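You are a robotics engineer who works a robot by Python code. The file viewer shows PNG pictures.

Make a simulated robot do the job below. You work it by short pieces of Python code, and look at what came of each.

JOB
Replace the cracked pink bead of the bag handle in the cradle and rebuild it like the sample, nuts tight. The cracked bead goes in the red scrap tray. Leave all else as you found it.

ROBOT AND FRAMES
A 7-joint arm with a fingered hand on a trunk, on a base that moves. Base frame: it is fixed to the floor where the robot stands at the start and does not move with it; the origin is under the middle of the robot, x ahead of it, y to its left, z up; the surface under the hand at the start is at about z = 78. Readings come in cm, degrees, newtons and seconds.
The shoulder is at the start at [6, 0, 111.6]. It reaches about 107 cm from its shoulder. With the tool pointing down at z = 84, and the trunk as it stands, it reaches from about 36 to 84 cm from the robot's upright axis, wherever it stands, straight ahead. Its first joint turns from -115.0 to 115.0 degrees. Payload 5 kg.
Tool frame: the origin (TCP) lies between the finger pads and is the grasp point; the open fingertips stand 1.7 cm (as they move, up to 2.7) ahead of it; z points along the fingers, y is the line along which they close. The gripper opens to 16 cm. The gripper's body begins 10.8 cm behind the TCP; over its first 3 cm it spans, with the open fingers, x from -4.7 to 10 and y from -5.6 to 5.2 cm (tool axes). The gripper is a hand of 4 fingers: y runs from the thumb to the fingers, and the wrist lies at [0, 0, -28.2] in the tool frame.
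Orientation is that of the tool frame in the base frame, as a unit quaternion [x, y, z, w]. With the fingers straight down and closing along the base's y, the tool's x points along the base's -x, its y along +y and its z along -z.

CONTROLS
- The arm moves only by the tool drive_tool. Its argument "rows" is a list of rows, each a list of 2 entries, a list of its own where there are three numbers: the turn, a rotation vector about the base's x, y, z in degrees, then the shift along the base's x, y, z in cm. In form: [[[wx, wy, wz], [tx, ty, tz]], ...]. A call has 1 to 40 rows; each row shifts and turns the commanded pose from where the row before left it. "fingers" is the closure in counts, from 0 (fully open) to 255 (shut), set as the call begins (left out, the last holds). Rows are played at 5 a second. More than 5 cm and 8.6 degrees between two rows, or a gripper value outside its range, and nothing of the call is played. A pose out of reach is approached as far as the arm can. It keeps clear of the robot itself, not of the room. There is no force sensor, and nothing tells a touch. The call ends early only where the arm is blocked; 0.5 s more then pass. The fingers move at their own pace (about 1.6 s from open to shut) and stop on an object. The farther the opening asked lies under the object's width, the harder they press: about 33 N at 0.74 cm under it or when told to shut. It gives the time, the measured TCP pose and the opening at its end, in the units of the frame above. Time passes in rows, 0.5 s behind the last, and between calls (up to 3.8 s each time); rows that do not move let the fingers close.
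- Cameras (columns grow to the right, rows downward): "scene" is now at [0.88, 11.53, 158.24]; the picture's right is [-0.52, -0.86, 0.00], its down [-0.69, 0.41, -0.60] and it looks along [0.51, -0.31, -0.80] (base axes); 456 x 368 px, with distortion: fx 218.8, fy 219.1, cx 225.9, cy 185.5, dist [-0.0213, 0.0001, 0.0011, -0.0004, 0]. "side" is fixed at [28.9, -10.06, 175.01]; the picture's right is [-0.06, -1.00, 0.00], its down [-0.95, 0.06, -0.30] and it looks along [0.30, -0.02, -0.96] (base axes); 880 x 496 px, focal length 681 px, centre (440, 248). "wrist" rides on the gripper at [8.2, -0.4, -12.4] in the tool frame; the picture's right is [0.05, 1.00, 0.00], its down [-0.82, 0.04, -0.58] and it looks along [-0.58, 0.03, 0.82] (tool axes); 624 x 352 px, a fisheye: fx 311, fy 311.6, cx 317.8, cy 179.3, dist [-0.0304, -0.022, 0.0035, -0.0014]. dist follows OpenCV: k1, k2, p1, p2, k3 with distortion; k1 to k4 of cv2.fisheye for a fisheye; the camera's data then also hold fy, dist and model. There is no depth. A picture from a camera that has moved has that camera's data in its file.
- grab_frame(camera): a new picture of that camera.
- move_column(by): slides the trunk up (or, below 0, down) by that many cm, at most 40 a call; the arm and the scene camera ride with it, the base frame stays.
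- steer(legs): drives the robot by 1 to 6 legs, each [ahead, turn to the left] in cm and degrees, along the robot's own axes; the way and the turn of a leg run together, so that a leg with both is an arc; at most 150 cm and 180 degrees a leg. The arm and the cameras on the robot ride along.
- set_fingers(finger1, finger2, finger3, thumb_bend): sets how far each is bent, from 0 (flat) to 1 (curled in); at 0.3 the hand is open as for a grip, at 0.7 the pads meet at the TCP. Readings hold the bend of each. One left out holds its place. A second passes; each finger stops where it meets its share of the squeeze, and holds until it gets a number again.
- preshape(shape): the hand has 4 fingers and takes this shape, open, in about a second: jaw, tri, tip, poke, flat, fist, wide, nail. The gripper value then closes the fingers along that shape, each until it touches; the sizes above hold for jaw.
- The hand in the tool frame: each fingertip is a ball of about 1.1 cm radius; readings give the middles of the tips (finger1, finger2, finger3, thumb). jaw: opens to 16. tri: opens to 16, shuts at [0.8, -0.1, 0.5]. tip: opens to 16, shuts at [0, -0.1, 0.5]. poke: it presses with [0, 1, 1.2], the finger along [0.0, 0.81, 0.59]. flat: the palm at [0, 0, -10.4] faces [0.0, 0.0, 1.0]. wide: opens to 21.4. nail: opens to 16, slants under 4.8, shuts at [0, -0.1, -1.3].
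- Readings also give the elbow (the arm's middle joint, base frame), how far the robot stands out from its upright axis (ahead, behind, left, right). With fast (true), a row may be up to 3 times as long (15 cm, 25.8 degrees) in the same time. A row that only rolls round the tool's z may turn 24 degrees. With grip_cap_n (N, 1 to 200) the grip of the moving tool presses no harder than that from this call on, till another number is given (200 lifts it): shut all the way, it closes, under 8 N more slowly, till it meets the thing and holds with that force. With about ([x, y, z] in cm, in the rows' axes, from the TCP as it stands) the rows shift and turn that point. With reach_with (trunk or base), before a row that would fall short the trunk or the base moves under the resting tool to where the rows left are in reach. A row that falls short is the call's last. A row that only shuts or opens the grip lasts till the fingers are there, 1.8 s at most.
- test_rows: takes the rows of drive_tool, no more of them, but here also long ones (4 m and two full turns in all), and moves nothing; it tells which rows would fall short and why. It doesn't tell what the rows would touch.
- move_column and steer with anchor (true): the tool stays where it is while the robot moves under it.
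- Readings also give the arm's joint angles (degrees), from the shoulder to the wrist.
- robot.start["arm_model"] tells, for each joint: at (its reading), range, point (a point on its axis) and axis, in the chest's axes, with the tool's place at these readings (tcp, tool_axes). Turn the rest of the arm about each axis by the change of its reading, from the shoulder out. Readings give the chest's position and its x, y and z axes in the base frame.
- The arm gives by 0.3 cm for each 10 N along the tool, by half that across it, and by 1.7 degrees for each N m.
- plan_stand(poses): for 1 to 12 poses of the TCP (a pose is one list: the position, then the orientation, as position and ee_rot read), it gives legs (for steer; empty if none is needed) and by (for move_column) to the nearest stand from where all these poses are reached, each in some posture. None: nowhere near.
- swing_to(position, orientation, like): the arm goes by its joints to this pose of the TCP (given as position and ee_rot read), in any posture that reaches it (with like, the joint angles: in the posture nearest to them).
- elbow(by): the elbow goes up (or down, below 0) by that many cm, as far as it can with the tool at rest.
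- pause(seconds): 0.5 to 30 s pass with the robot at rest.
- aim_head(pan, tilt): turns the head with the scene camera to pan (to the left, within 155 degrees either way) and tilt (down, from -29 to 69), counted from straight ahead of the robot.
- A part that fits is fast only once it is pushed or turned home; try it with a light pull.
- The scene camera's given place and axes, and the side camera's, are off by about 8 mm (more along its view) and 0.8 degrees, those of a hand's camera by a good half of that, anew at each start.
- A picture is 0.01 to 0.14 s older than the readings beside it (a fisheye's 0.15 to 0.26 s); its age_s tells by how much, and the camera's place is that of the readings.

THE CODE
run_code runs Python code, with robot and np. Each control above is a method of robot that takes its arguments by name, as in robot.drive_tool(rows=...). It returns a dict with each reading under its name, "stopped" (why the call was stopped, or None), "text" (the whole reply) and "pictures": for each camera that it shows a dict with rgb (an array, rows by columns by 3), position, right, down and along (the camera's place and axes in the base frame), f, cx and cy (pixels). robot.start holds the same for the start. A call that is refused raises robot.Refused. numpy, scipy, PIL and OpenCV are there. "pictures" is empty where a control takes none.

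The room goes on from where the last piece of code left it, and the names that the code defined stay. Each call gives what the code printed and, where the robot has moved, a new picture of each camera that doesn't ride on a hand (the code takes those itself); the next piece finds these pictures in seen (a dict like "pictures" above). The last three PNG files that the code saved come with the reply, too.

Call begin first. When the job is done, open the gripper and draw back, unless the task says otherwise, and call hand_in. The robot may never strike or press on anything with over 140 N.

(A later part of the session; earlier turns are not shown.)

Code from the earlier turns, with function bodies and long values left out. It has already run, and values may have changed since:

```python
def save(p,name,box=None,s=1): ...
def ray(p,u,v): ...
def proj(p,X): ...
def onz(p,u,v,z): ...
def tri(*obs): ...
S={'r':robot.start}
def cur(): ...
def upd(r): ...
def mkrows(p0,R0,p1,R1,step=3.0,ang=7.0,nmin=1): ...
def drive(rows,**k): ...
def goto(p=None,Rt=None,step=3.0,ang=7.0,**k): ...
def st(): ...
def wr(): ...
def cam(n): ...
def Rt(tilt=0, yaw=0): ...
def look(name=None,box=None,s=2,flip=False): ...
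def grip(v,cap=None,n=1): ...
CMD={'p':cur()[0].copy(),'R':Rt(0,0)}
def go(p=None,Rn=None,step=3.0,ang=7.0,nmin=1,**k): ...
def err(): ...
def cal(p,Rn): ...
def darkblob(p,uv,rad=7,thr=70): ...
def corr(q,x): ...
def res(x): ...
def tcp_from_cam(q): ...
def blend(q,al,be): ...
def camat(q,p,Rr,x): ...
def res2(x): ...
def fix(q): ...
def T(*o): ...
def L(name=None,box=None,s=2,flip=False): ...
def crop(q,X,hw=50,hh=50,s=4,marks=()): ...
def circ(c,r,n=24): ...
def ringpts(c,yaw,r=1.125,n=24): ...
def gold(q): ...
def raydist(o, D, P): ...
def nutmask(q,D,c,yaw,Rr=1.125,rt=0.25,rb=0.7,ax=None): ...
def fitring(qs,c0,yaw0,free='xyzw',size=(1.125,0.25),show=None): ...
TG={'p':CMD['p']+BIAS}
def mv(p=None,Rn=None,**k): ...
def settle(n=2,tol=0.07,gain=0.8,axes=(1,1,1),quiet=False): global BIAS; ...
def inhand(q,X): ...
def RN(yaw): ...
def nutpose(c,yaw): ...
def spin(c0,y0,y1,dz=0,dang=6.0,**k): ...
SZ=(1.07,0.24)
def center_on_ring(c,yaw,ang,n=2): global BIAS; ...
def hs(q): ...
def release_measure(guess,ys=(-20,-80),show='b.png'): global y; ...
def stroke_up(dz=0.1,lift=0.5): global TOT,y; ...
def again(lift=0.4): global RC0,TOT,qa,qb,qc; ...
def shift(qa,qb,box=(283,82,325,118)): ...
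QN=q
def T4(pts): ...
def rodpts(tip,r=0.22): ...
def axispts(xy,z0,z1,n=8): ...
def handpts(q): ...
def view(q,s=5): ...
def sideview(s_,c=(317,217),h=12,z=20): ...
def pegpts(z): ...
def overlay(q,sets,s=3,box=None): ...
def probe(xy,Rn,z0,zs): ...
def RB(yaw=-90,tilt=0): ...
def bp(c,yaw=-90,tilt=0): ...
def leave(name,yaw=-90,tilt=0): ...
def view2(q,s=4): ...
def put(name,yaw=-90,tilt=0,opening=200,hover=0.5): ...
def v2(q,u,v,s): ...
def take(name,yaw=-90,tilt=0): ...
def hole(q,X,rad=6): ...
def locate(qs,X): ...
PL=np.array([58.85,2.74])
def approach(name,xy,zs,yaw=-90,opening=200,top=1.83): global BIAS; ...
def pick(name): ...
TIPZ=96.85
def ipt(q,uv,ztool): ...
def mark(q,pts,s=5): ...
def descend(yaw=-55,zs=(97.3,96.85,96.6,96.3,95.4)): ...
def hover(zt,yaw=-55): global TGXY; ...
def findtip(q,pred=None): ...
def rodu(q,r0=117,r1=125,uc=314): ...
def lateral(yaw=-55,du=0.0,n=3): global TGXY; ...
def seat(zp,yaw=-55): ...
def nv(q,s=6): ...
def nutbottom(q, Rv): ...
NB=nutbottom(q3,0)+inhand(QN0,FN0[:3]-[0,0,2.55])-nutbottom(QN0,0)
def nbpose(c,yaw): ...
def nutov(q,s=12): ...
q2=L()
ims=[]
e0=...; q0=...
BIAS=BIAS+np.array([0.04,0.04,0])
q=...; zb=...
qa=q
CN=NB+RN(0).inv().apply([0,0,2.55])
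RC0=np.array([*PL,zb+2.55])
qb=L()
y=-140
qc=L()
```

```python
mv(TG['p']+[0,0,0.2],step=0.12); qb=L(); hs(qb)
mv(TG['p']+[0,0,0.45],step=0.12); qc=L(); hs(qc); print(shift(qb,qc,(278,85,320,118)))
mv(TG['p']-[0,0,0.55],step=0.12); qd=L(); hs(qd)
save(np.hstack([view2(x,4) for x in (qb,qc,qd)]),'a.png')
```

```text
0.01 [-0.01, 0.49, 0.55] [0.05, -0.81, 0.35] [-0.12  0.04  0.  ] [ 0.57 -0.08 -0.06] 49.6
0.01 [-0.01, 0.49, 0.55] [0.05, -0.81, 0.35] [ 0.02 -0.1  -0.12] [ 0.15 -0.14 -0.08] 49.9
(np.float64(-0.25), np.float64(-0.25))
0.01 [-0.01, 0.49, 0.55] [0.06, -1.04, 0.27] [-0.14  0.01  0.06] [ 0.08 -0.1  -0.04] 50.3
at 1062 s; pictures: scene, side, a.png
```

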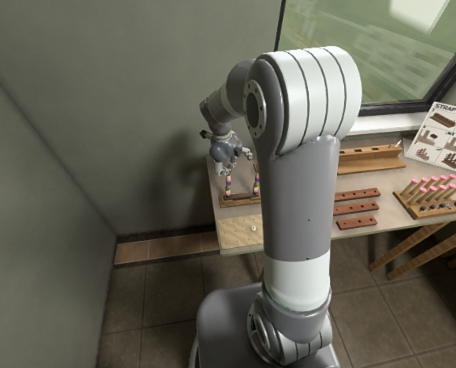

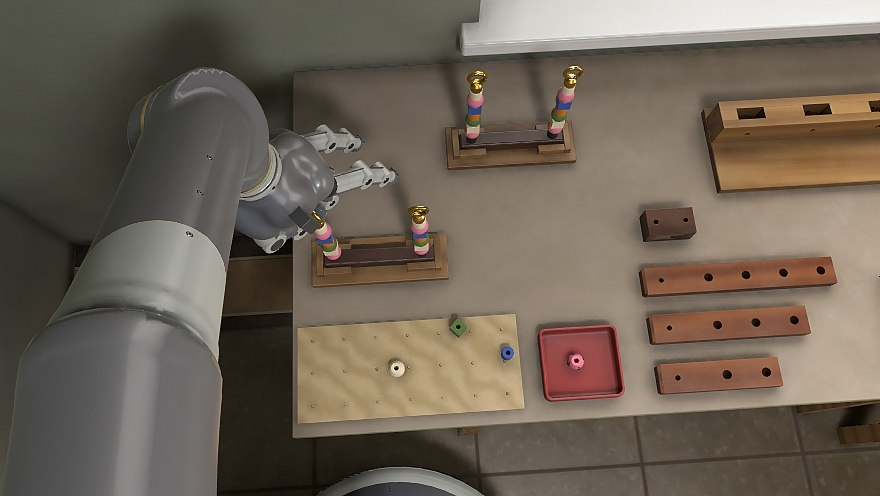

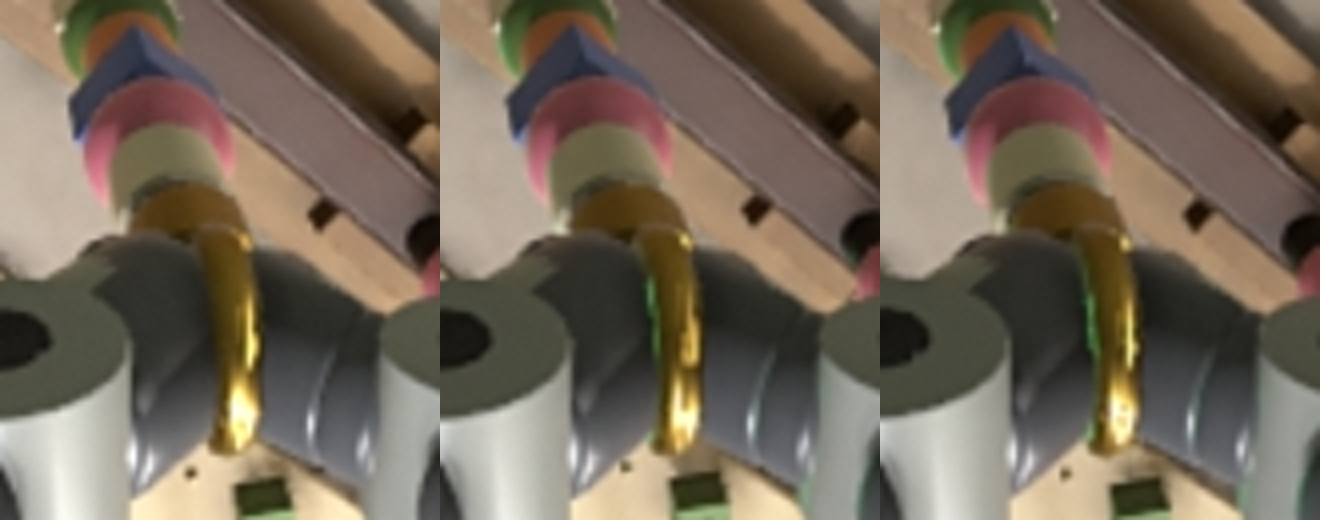

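```python
CN=np.array([0,0.03,0.5]); PHI=-9.0
def lagpx(q):
    g=gold(q)[:,300:335]; us=np.arange(300,335)
    f=lambda a,b: (g[a:b]*us).sum()/max(g[a:b].sum(),1e-6)
    return round(f(146,152)-f(180,186),1)
def tw(q): return (CMD['R'].inv()*q['R']).as_rotvec(degrees=True)
ANG=-47.0; A0=135.0; RC0=np.array([*PL,98.5])
def regrip():
    global y,ANG
    grip(235,None,2); grip(185,None,2); qs=[]
    for y1 in (-100,-50,0):
        mv(*nutpose(RC0,y)); spin(RC0,y,y1,dang=8); y=y1; qs.append(L())
    f=fitring(qs,RC0,ANG,'xyzw',size=SZ); ANG=f[3]; print('ring',f,'turned',A0-ANG)
    BIAS[2]+=0.7*np.mean([(q['p']-q['cmd'][0]-BIAS)[2] for q in qs])
    y0=(ANG-90+120)%180-120      # in [-120,60)
    spin(RC0,y,y0,dang=8); y=y0; center_on_ring(RC0,y,ANG)
    grip(225,33,2); grip(255,33,4); q=L(); print('gripped at',round(y),lagpx(q),tw(q)); return q
def turn_to(y1,dang=6):
    global y,ANG
    dz=0.075*(y1-y)/360; spin(RC0,y,y1,dz=dz,dang=dang); RC0[2]+=dz; ANG+=y1-y; y=y1; q=L()
    print(' yaw',round(y),'turned',round(A0-ANG),'lag',lagpx(q),'tw',tw(q),'err',q['p']-TG['p'],S['r']['gripper_width']); return q
ims=[]
for k in range(3):
    q0=regrip(); q=turn_to(-45); q=turn_to(-142); ims+= [view2(q,4)]
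    if abs(tw(q)[2])>0.55: break
save(np.hstack(ims),'a.png')
```

```text
ring [ 58.87   2.75  98.44 -47.99   1.07   0.24] turned 182.99063512480382
ring in hand [-0.03  0.03  0.5 ] bias [0.68 0.11 0.05]
gripped at 42 0.5 [-0.29 -0.12  0.24]
 yaw -45 turned 270 lag 0.5 tw [-0.35 -0.23 -0.29] err [-0.18 -0.05  0.06] 0.01
 yaw -142 turned 367 lag 2.5 tw [-0.35  0.04 -0.02] err [-0.23 -0.21  0.15] 0.01
ring [  58.88    2.66   98.11 -230.82    1.07    0.24] turned 365.82132441426904
ring in hand [0.01 0.04 0.59] bias [0.62 0.06 0.14]
gripped at 39 0.9 [ 0.03 -0.2   0.14]
 yaw -45 turned 450 lag 1.0 tw [-0.39 -0.09  0.1 ] err [-0.11 -0.07  0.06] 0.0
 yaw -142 turned 547 lag 1.7 tw [-0.29 -0.06  0.15] err [-0.08 -0.05  0.03] 0.0
ring [  58.82    2.84   98.19 -410.31    1.07    0.24] turned 545.3077577327896
ring in hand [0.04 0.03 0.51] bias [0.62 0.06 0.23]
gripped at 40 1.0 [-0.01 -0.4   0.33]
 yaw -45 turned 630 lag 0.7 tw [-0.25 -0.19 -0.05] err [-0.19  0.04 -0.02] 0.0
 yaw -142 turned 727 lag 2.0 tw [-0.21 -0.14  0.21] err [-0.05  0.11  0.07] 0.0
at 1139 s; pictures: scene, side, a.png
```

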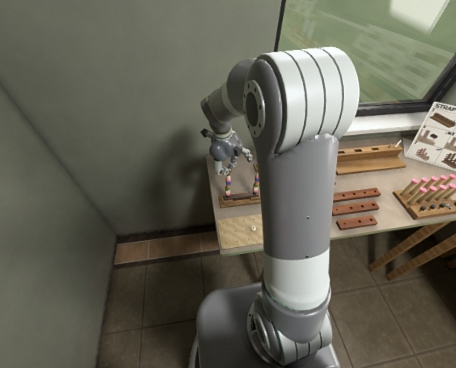

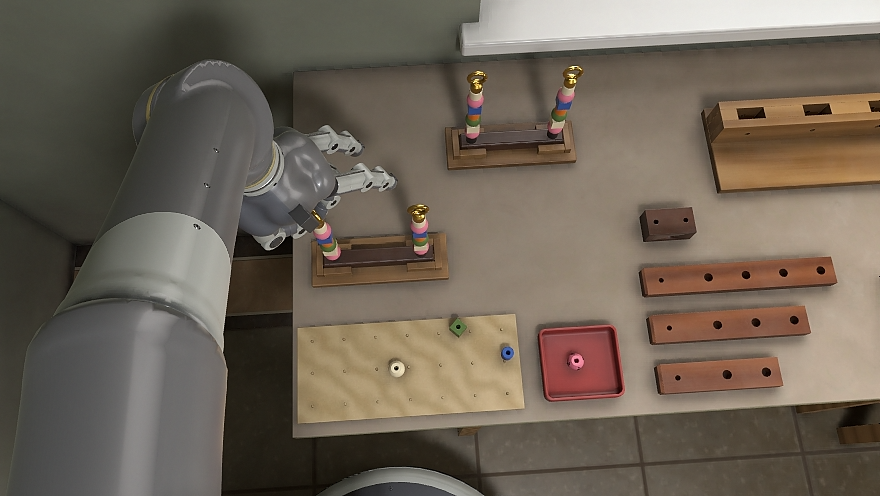

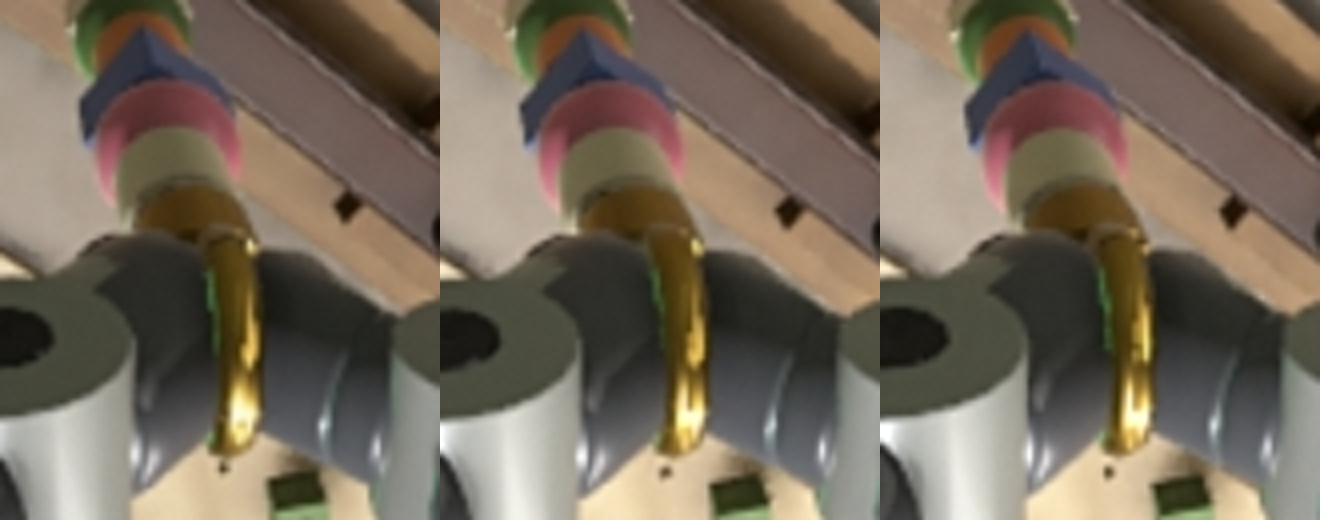

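```python
def run(nstrokes,seg=45):
    ims=[]
    for k in range(nstrokes):
        q0=regrip(); n=int(np.ceil((y+142)/seg)); ys=np.linspace(y,-142,n+1)[1:]
        for y1 in ys:
            q=turn_to(y1,5)
            if lagpx(q)<-2.5 or tw(q)[2]<-0.6:
                save(np.hstack(ims+[view2(q,4)]),'a.png'); return True
        ims.append(view2(q,4))
    save(np.hstack(ims),'a.png'); return False
print(run(3))
```

```text
ring [  58.82    2.85   98.31 -590.48    1.07    0.24] turned 725.4801970156838
ring in hand [0.03 0.07 0.5 ] bias [0.55 0.21 0.24]
gripped at 40 1.1 [-0.13 -0.53  0.37]
 yaw 3 turned 762 lag 0.2 tw [-0.28 -0.24  0.29] err [-0.08 -0.01  0.03] 0.01
 yaw -33 turned 798 lag 0.4 tw [-0.27 -0.14  0.35] err [-0.08 -0.03  0.12] 0.01
 yaw -69 turned 834 lag 0.8 tw [-0.39 -0.05  0.11] err [-0.04 -0.01  0.11] 0.01
 yaw -106 turned 871 lag 1.4 tw [-0.34 -0.33  0.49] err [-0.18 -0.02  0.04] 0.01
 yaw -142 turned 907 lag 2.0 tw [-0.45 -0.29  0.54] err [-0.03 -0.07  0.12] 0.01
ring [  58.8     2.76   98.3  -770.82    1.07    0.24] turned 905.815146516881
ring in hand [-0.01 -0.02  0.45] bias [0.55 0.21 0.31]
gripped at 39 0.5 [-0.19 -0.51  0.6 ]
 yaw 3 turned 942 lag 0.0 tw [-0.25 -0.4   0.18] err [-0.09 -0.01 -0.04] 0.0
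 yaw -33 turned 978 lag 0.2 tw [-0.37 -0.21  0.5 ] err [-0.22  0.03  0.04] 0.0
 yaw -70 turned 1015 lag 0.5 tw [-0.32 -0.27  0.5 ] err [-0.12  0.02 -0.04] 0.0
 yaw -106 turned 1051 lag 1.5 tw [-0.45  0.07  0.34] err [-0.09  0.02 -0.02] 0.0
 yaw -142 turned 1087 lag 1.5 tw [-0.38 -0.14  0.56] err [-0.17  0.06  0.09] 0.0
ring [  58.75    2.84   98.3  -950.96    1.07    0.24] turned 1085.955390747245
ring in hand [-0.01 -0.06  0.6 ] bias [0.52 0.27 0.34]
gripped at 39 0.6 [-0.13 -0.38  0.68]
 yaw 3 turned 1122 lag -0.1 tw [-0.41 -0.25  0.63] err [-0.23  0.04  0.08] 0.02
 yaw -33 turned 1158 lag -0.0 tw [-0.47 -0.16  0.61] err [-0.13  0.05  0.06] 0.02
 yaw -70 turned 1195 lag 0.2 tw [-0.59 -0.32  0.47] err [-0.3  -0.03 -0.01] 0.02
 yaw -106 turned 1231 lag -0.1 tw [-0.26 -0.41  0.58] err [-0.22  0.2  -0.02] 0.02
 yaw -142 turned 1267 lag 0.6 tw [-0.35 -0.36  0.34] err [-0.14  0.03  0.06] 0.02
False
at 1228 s; pictures: scene, side, a.png
```

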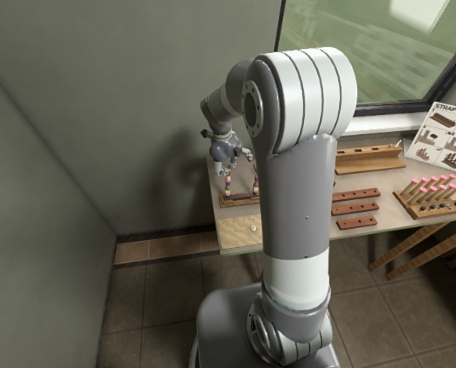

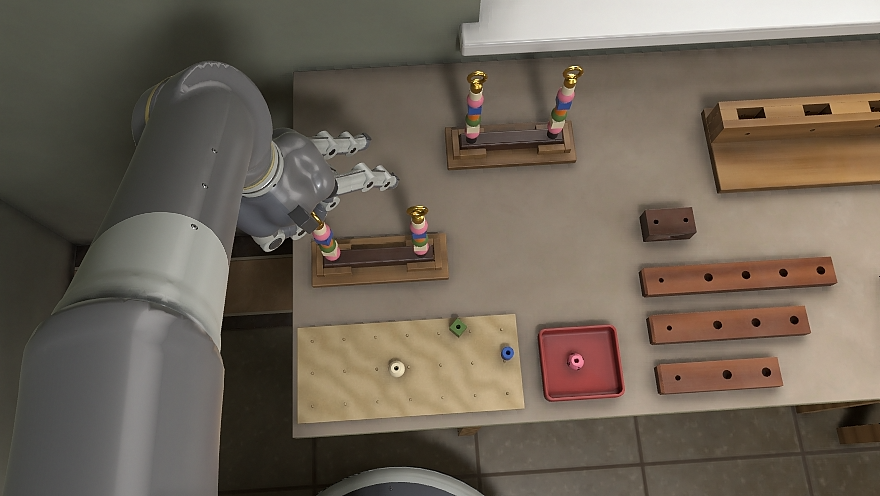

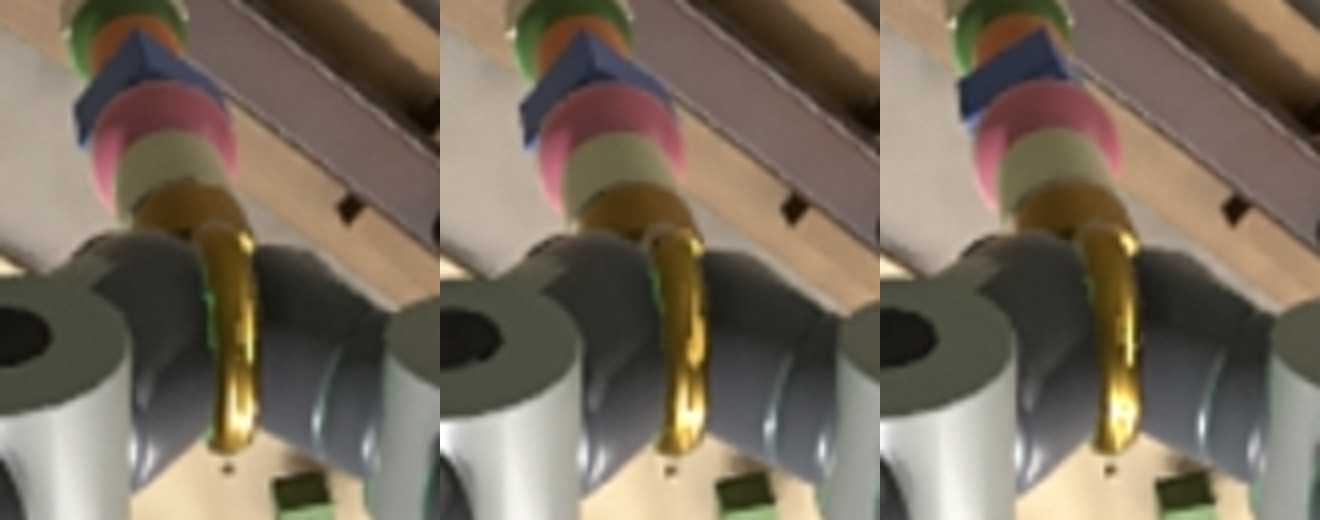

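```python
def run2(seg=15,lim=-6.5):
    q0=regrip(); t0=tw(q0)[2]; n=int(np.ceil((y+142)/seg)); ys=np.linspace(y,-142,n+1)[1:]; ims=[view2(q0,2.5)]; done=False
    for y1 in ys:
        q=turn_to(y1,4); ims.append(view2(q,2.5))
        if lagpx(q)<lim or tw(q)[2]-t0<-0.75: done=True; break
    save(np.hstack(ims[:1]+ims[-4:]),'a.png'); return done
print(run2())
```

```text
ring [   58.74     2.91    98.33 -1129.81     1.07     0.24] turned 1264.8109707994008
ring in hand [-0.01 -0.04  0.45] bias [0.51 0.32 0.45]
gripped at 40 0.5 [-0.08 -0.61  0.9 ]
 yaw 26 turned 1279 lag -0.9 tw [-0.22 -0.46  0.53] err [-0.31  0.07 -0.04] 0.0
 yaw 12 turned 1293 lag -0.8 tw [-0.41 -0.34  0.58] err [-0.36  0.03 -0.02] 0.0
 yaw -2 turned 1307 lag -1.2 tw [-0.29 -0.04  0.35] err [-0.33  0.1  -0.01] 0.0
 yaw -16 turned 1321 lag -1.2 tw [-0.4  -0.23  0.73] err [-0.22  0.1  -0.07] 0.0
 yaw -30 turned 1335 lag -1.6 tw [-0.51 -0.36  0.21] err [-0.25  0.1   0.01] 0.0
 yaw -44 turned 1349 lag -1.5 tw [-0.38 -0.2   0.44] err [-0.25  0.04 -0.  ] 0.0
 yaw -58 turned 1363 lag -1.7 tw [-0.56 -0.29  0.34] err [-0.27  0.03  0.04] 0.0
 yaw -72 turned 1377 lag -1.8 tw [-0.48  0.06  0.27] err [-0.23 -0.01  0.06] 0.0
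 yaw -86 turned 1391 lag -2.4 tw [-0.42 -0.06  0.55] err [-0.29  0.11 -0.02] 0.0
 yaw -100 turned 1405 lag -2.2 tw [-0.5  -0.11  0.25] err [-0.26  0.1   0.11] 0.0
 yaw -114 turned 1419 lag -1.8 tw [-0.41 -0.17  0.11] err [-0.24  0.04  0.04] 0.0
True
at 1264 s; pictures: scene, side, a.png
```

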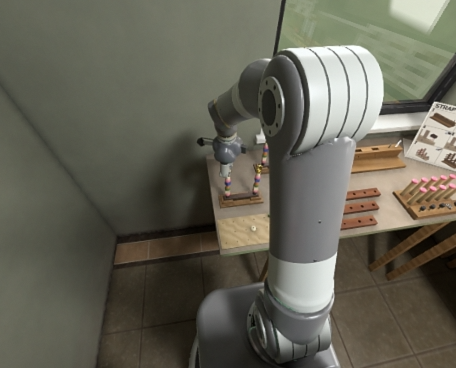

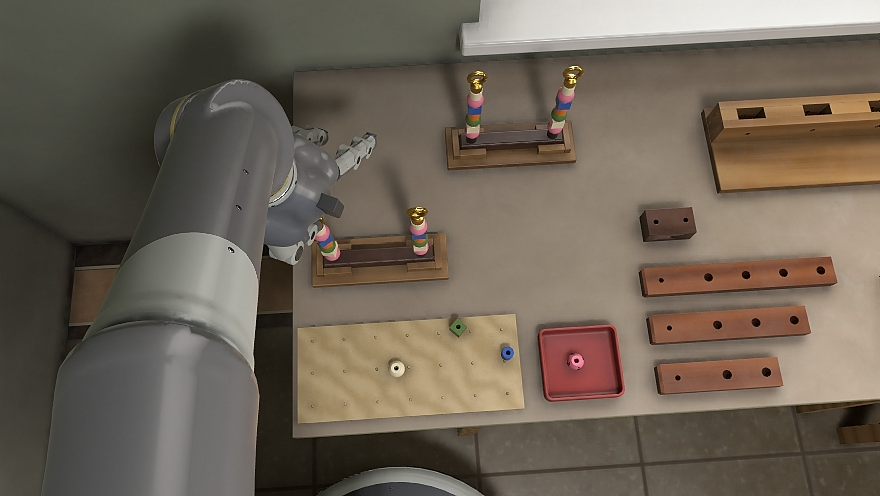

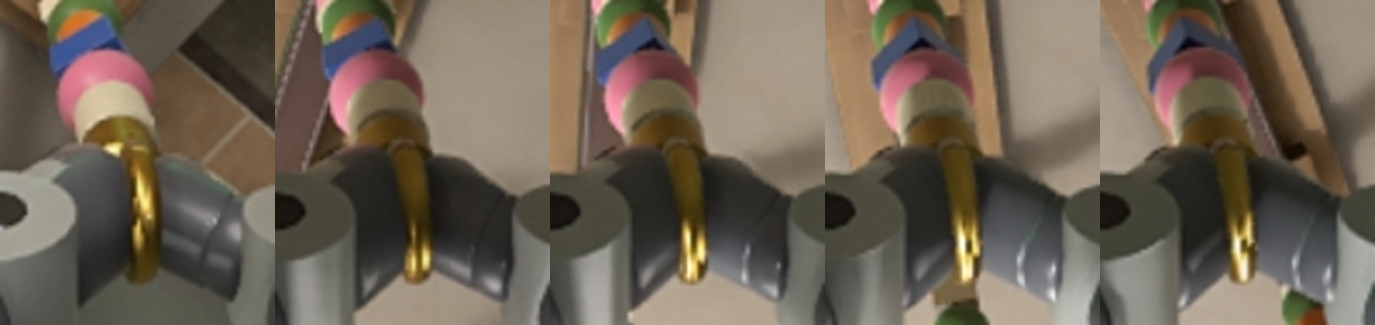

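```python
BIAS=BIAS+np.array([-0.18,0.05,0]); ims=[]
for y1 in (-124,-133,-142):
    q=turn_to(y1,3); ims.append(view2(q,3))
    if lagpx(q)<-7: break
save(np.hstack(ims),'a.png')
```

```text
yaw -124 turned 1429 lag -1.5 tw [-0.39 -0.13  0.28] err [-0.03 -0.02  0.01] 0.0
 yaw -133 turned 1438 lag -2.0 tw [-0.39 -0.23  0.06] err [-0.18  0.02  0.04] 0.0
 yaw -142 turned 1447 lag -2.3 tw [-0.44 -0.03  0.27] err [-0.12 -0.04  0.03] 0.0
at 1269 s; pictures: scene, side, a.png
```

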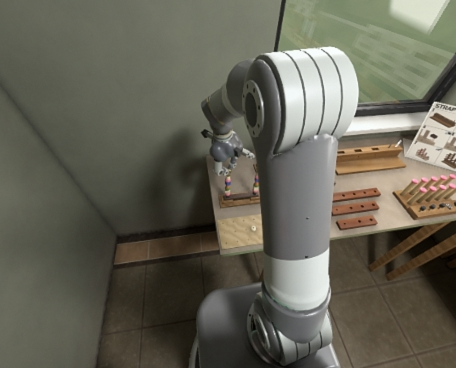

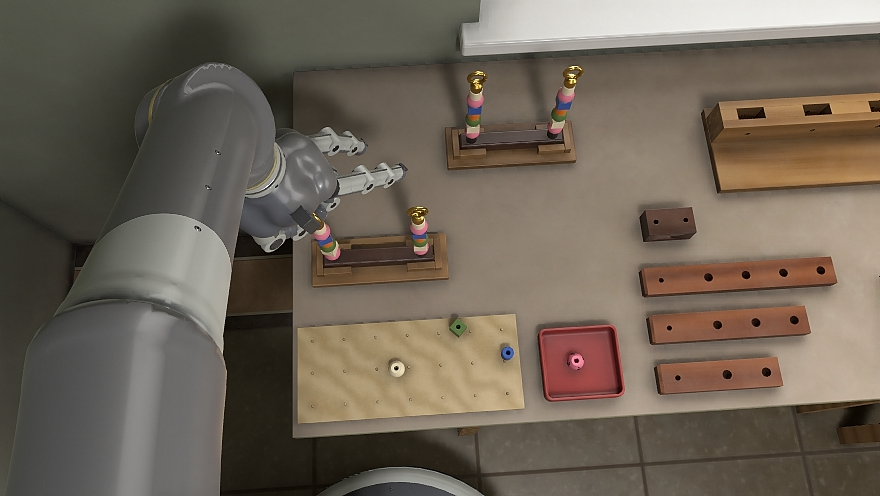

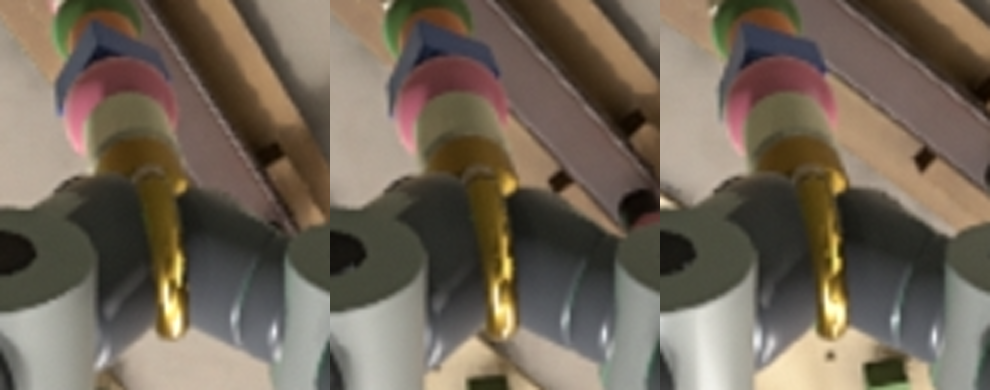

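```python
def run2(seg=15,lim=-6.5,end=-142):
    q0=regrip(); n=int(np.ceil((y-end)/seg)); ys=np.linspace(y,end,n+1)[1:]; ims=[view2(q0,2.5)]; done=False
    for y1 in ys:
        q=turn_to(y1,4); ims.append(view2(q,2.5))
        if lagpx(q)<lim or tw(q)[2]<-0.45: done=True; break
    save(np.hstack(ims[:1]+ims[-4:]),'a.png'); return done
print(run2(12,-6.0))
```

```text
ring [   58.94     2.82    98.05 -1305.21     1.07     0.24] turned 1440.2103780292468
ring in hand [0.01 0.04 0.45] bias [0.23 0.35 0.49]
gripped at 45 0.5 [ 0.04 -0.14  0.93]
 yaw 33 turned 1452 lag -3.8 tw [-0.33 -0.14  0.07] err [-0.09  0.1  -0.04] 0.0
 yaw 21 turned 1464 lag -3.7 tw [-0.05 -0.09  0.31] err [-0.06  0.2   0.02] 0.0
 yaw 10 turned 1475 lag -3.9 tw [-0.16  0.02  0.08] err [-0.05  0.26  0.03] 0.0
 yaw -2 turned 1487 lag -3.8 tw [-0.22 -0.38  0.23] err [-0.12  0.04  0.03] 0.0
 yaw -14 turned 1499 lag -4.5 tw [-0.26 -0.28  0.06] err [0.03 0.09 0.03] 0.0
 yaw -25 turned 1510 lag -4.5 tw [-0.35 -0.34 -0.04] err [-0.05 -0.05 -0.06] 0.0
 yaw -37 turned 1522 lag -7.9 tw [-0.43  0.05 -0.6 ] err [-0.06  0.1   0.  ] 0.0
True
at 1297 s; pictures: scene, side, a.png
```

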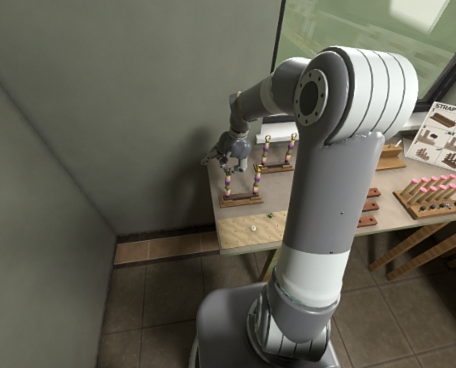

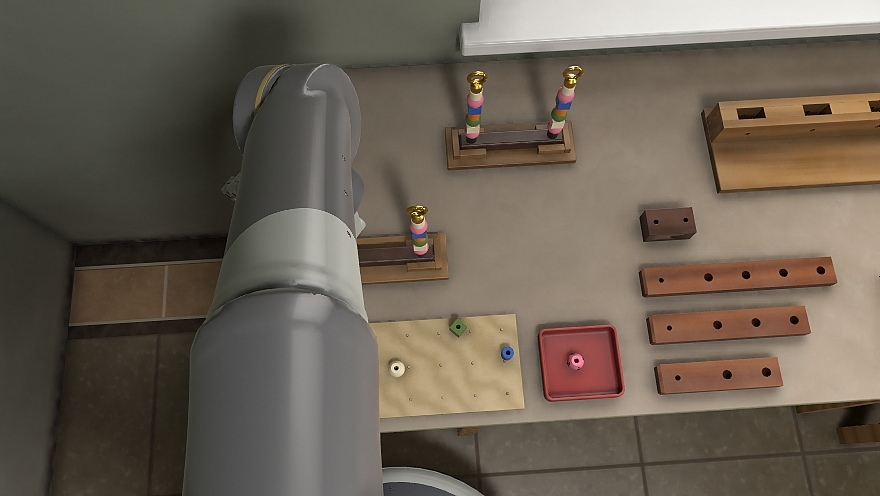

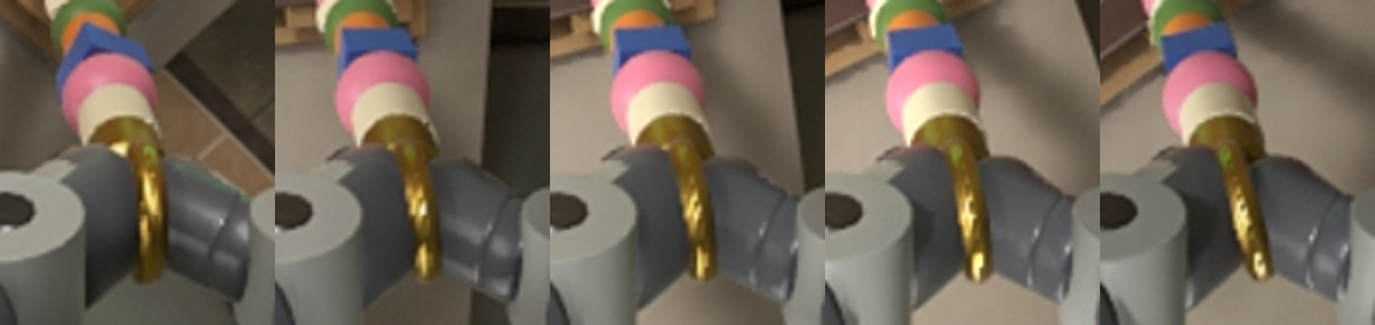

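```python
qa=L(); qb=turn_to(y-4,2)
spin(RC0,y,y+13,dang=3); y+=13; ANG+=13; qc=L(); print(lagpx(qc),tw(qc))
grip(235,None,2); grip(185,None,2); qs=[L()]
for y1 in (-70,10):
    spin(RC0,y,y1,dang=8); y=y1; qs.append(L())
f=fitring(qs,RC0,ANG,'xyzw',size=SZ,show='b.png'); print(f,A0-f[3],f[3]%180); ANG=f[3]
save(np.hstack([view2(x,4) for x in (qa,qb,qc)]),'a.png')
```

```text
yaw -41 turned 1526 lag -9.8 tw [-0.43 -0.14 -1.07] err [-0.15  0.03  0.06] 0.0
-3.5 [-0.18 -0.13  0.21]
[   58.82     2.84    98.19 -1368.45     1.07     0.24] 1503.45182568321 71.54817431678998
at 1308 s; pictures: scene, side, b.png, a.png
```

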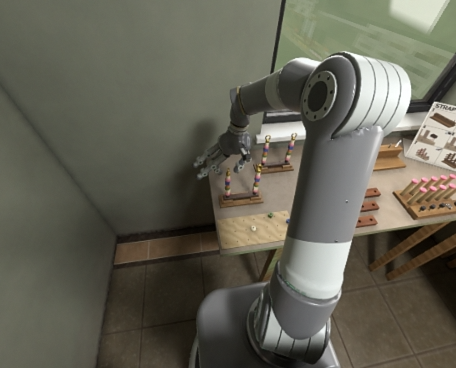

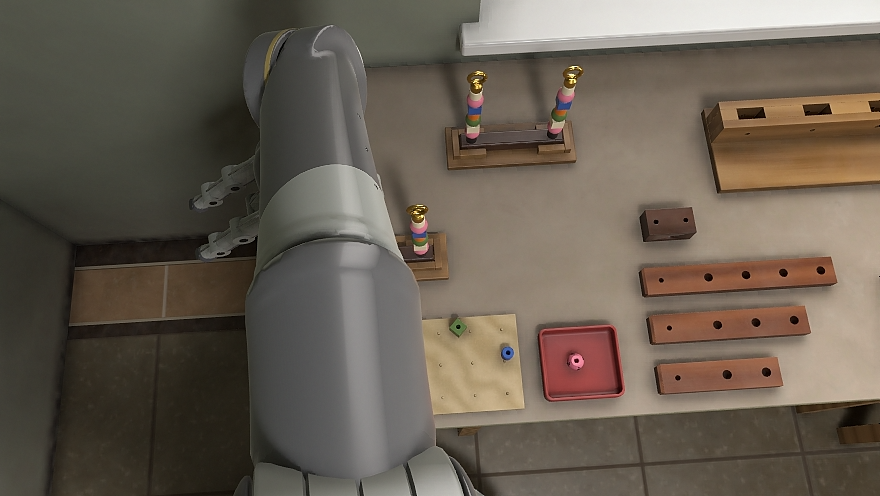

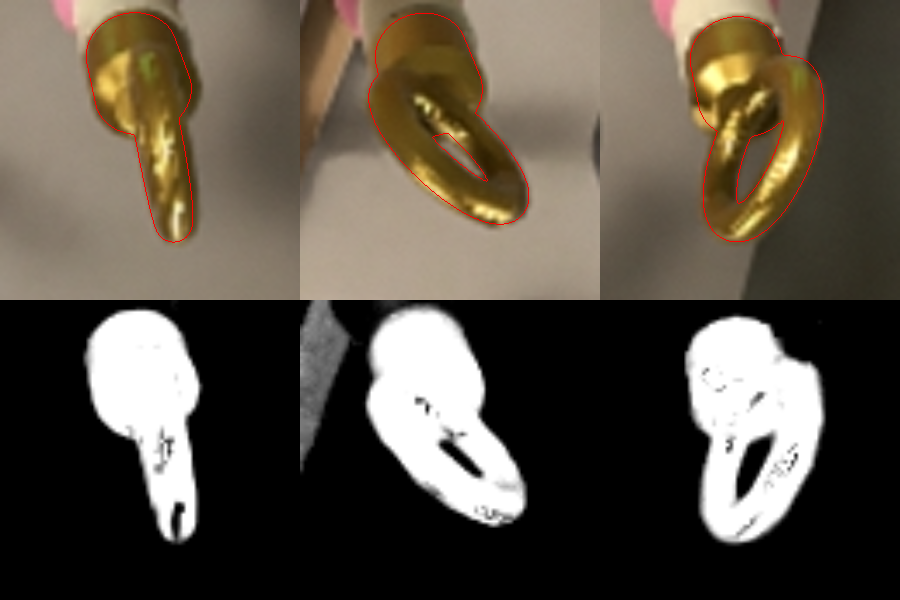

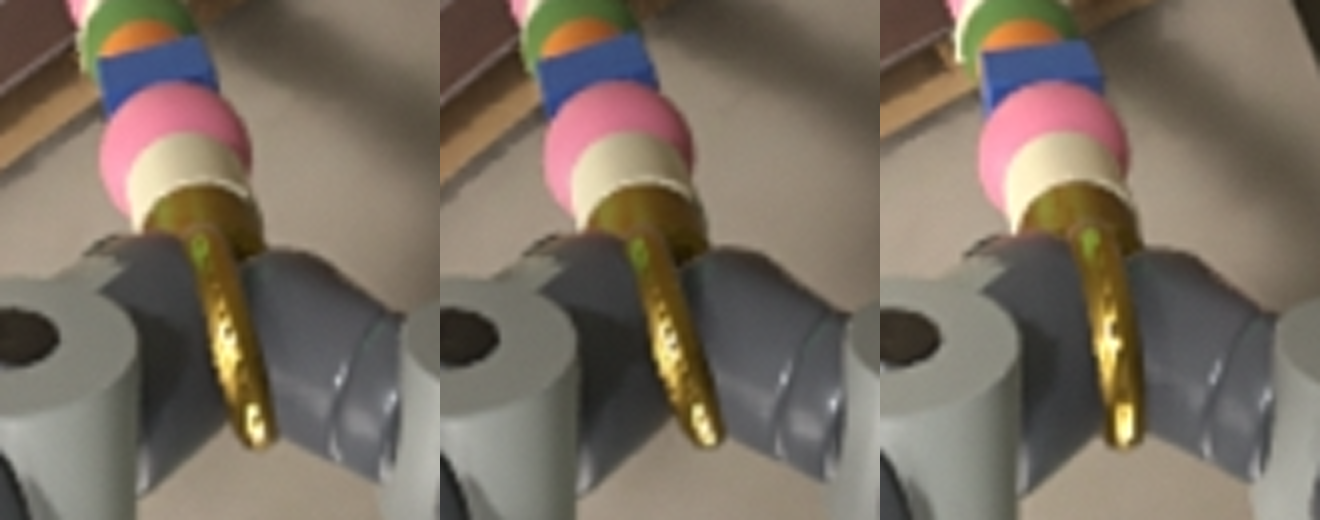

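```python
print(TG['p'], y)
r=mv(TG['p']+np.array([0,0,6.]), TG['R']) if 'R' in TG else None
print(TG.keys())
import inspect
```

```text
[58.87  2.63 98.71] 10
dict_keys(['p'])
at 1308 s; pictures: none, as the robot has not moved
```

```python
mv(TG['p']+np.array([0,0,6.]))
st()
q=L(); save(q,'w.png',s=2)
save(cam('side'),'side.png',s=1.5)
```

```text
t 1309.2 pos [58.56, 2.76, 104.72] rot [-0.082, 0.993, 0.08, -0.005] w 4.36 J [26.1, 21.4, 30.1, 97.9, -22.9, 75.9, -117.6] elb [22.25, -5.73, 146.17]
at 1310 s; pictures: scene, side, w.png, side.png
```

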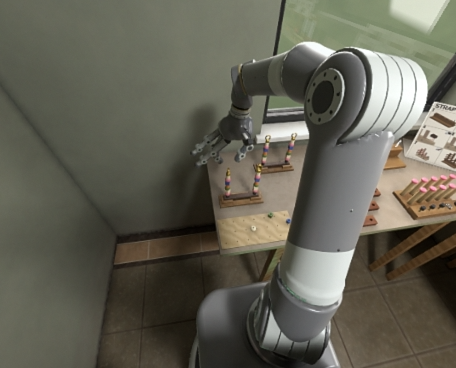

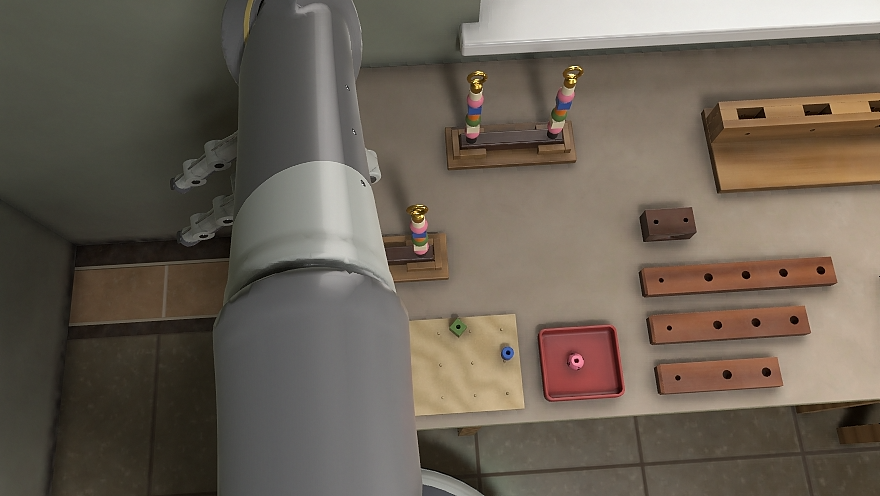

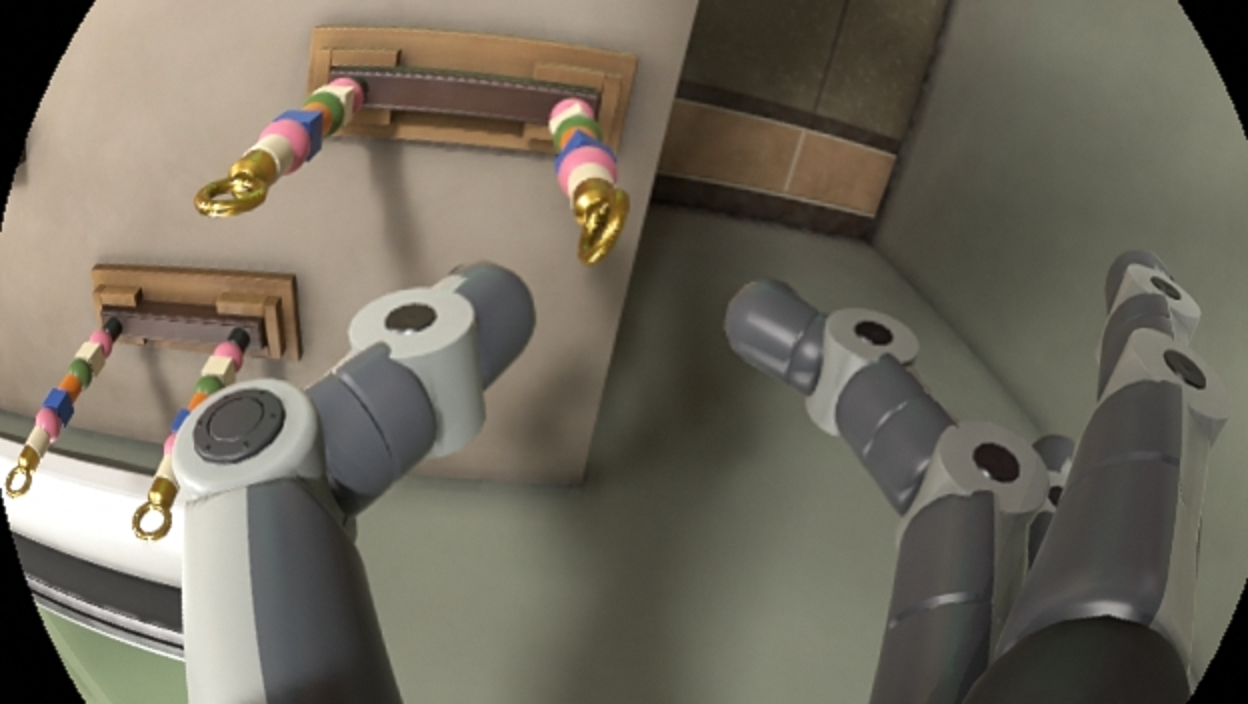

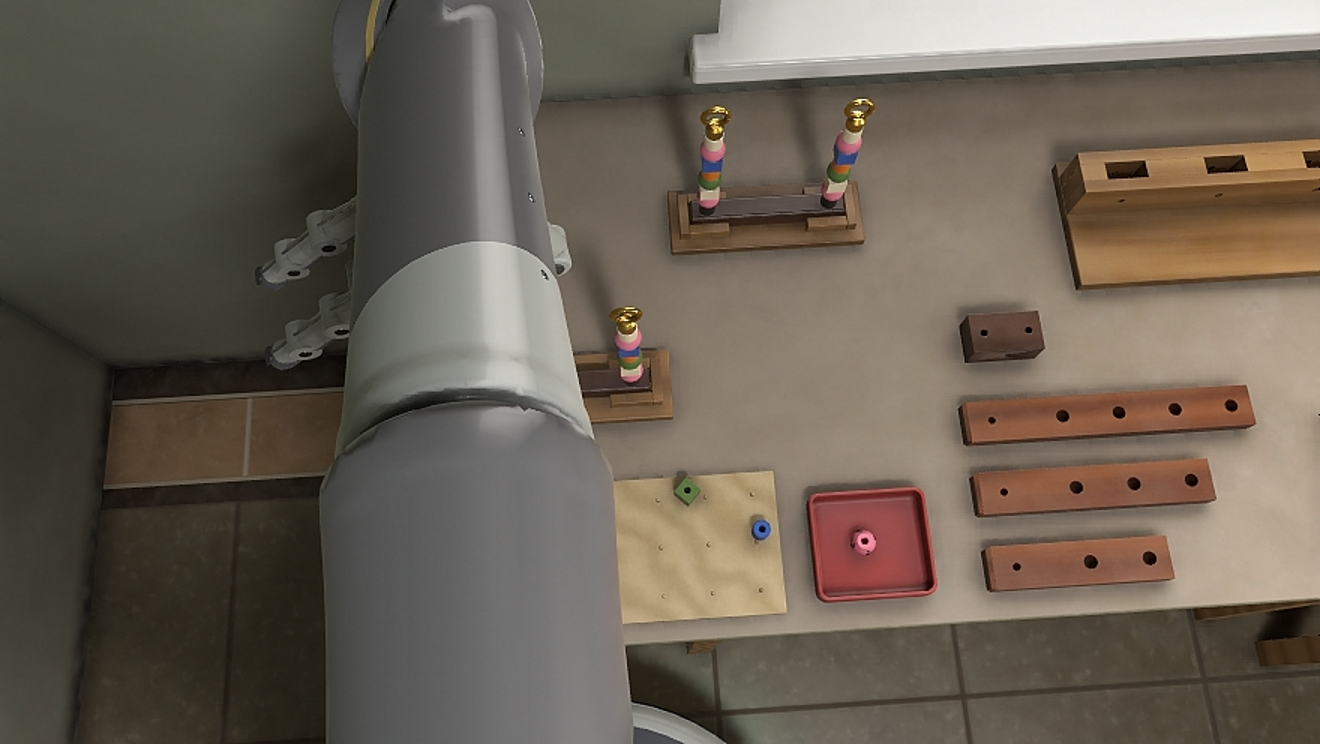

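```python
print(CN,PHI,SZ,A0,ANG,RC0,BIAS)
RCL=RC0.copy()
RC0=np.array([58.8,-9.6,98.17])
mv(*nutpose(RCL+[0,0,7],-30))
qa=L()
mv(*nutpose(np.array([58.8,-4,105.2]),-60))
qb=L()
mv(*nutpose(RC0+[0,0,6],-90))
qc=settle()
st()
g=fitring([qa,qb,qc],RC0,0,'xyzw',size=SZ,show='fit.png'); print(g)
save(qc,'w.png',s=2)
```

```text
[0.   0.03 0.5 ] -9.0 (1.07, 0.24) 135.0 -1368.45182568321 [58.85  2.74 98.22] [0.23 0.35 0.49]
err [-0.03  0.1  -0.09] [-0.33  0.1  -0.61] bias [0.01 0.36 0.59]
t 1317.9 pos [58.62, -9.41, 104.52] rot [0.708, 0.701, 0.052, 0.057] w 4.36 J [19.7, 13.9, 10.1, 105.5, -17.9, 60.7, -24.9] elb [18.71, -3.72, 148.32]
[58.73 -9.44 98.33  0.55  1.07  0.24]
at 1318 s; pictures: scene, side, fit.png, w.png
```

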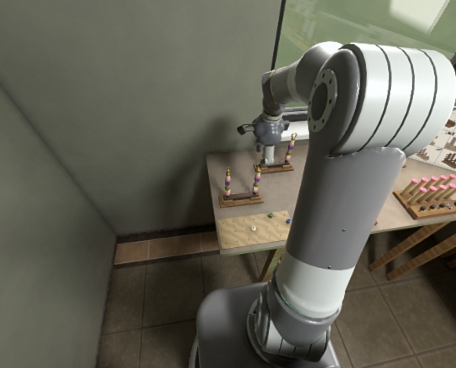

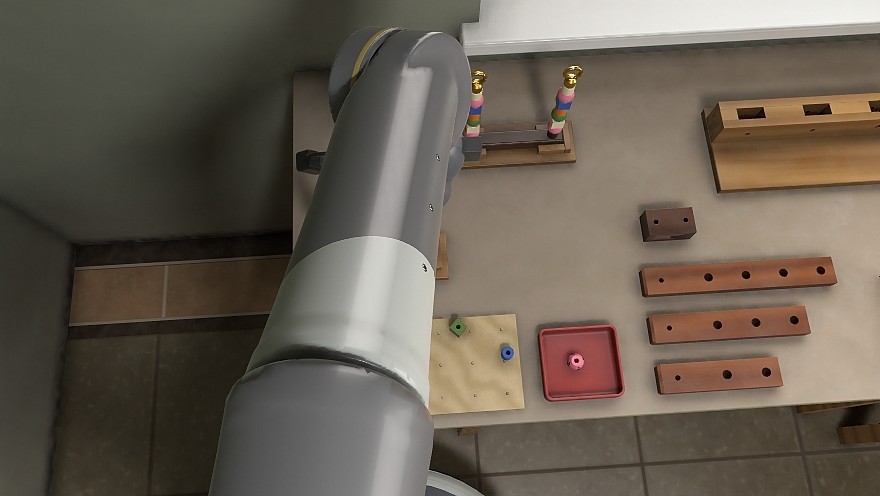

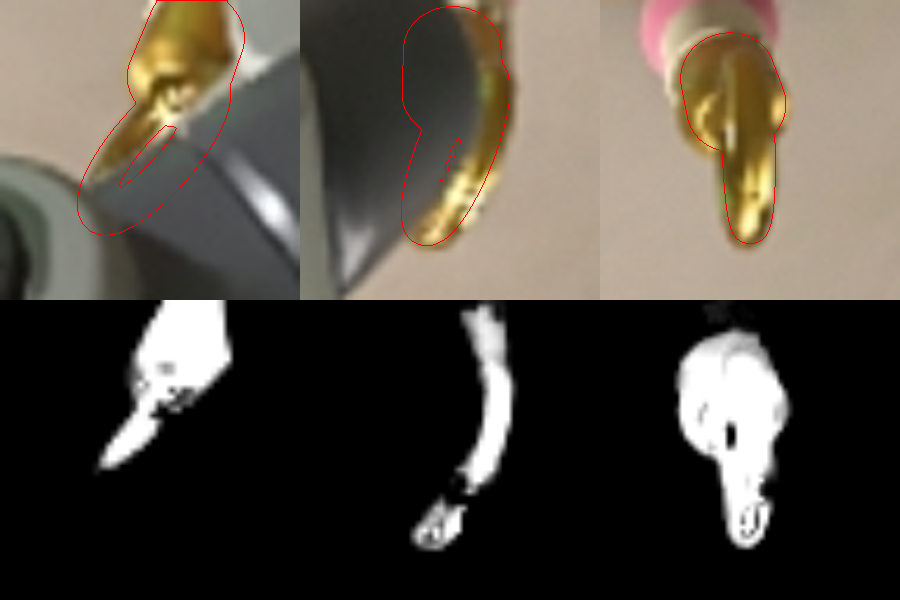

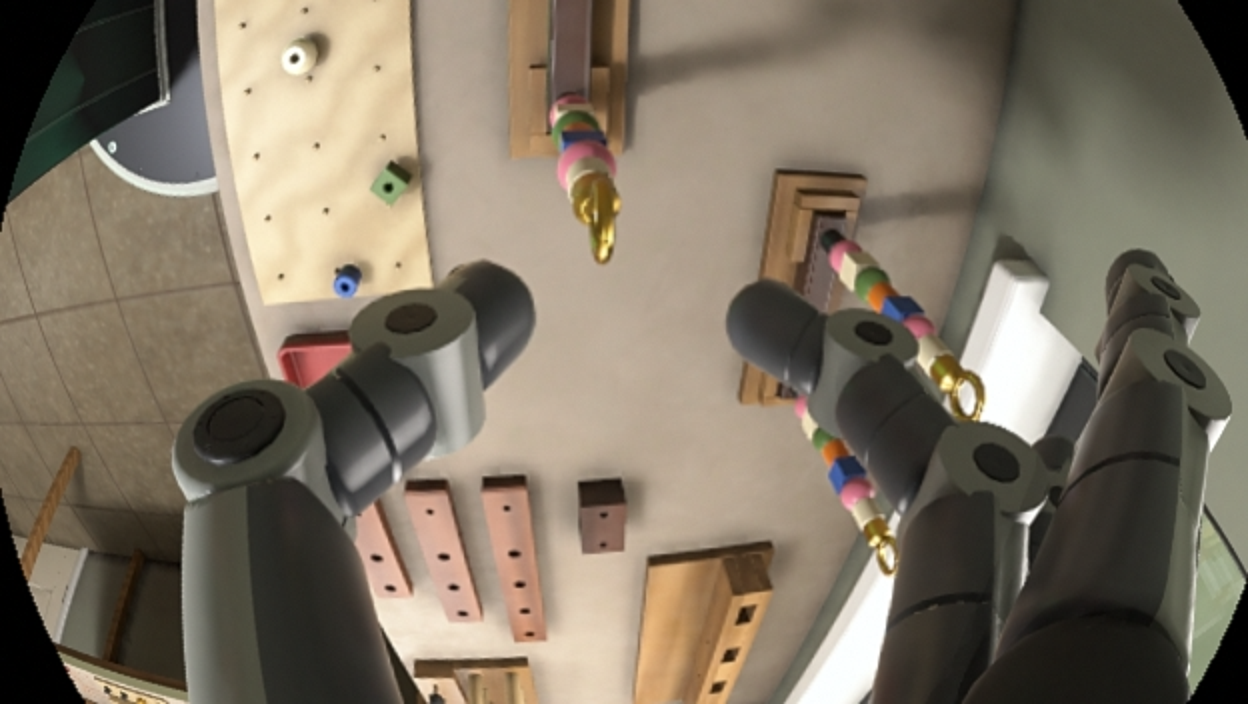

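```python
RC0=np.array([58.75,-9.5,98.2]); y=-90
mv(*nutpose(RC0+[0,0,3],y)); q1=settle()
mv(*nutpose(RC0,y),step=1.0); q2=settle()
g=fitring([qc,q1,q2],RC0,0,'xyzw',size=SZ,show='fit.png'); print(g, inhand(q2,g[:3]))
save(q2,'w.png',s=2)
```

```text
err [-0.   -0.05 -0.01] [-0.33  0.15 -0.61] bias [-0.04  0.49  0.63]
err [ 0.04 -0.03 -0.03] [-0.28  0.06 -0.69] bias [-0.02  0.48  0.52]
[58.69 -9.43 98.39  1.24  1.07  0.24] [ 0.1  -0.04  0.27]
at 1323 s; pictures: scene, side, fit.png, w.png
```

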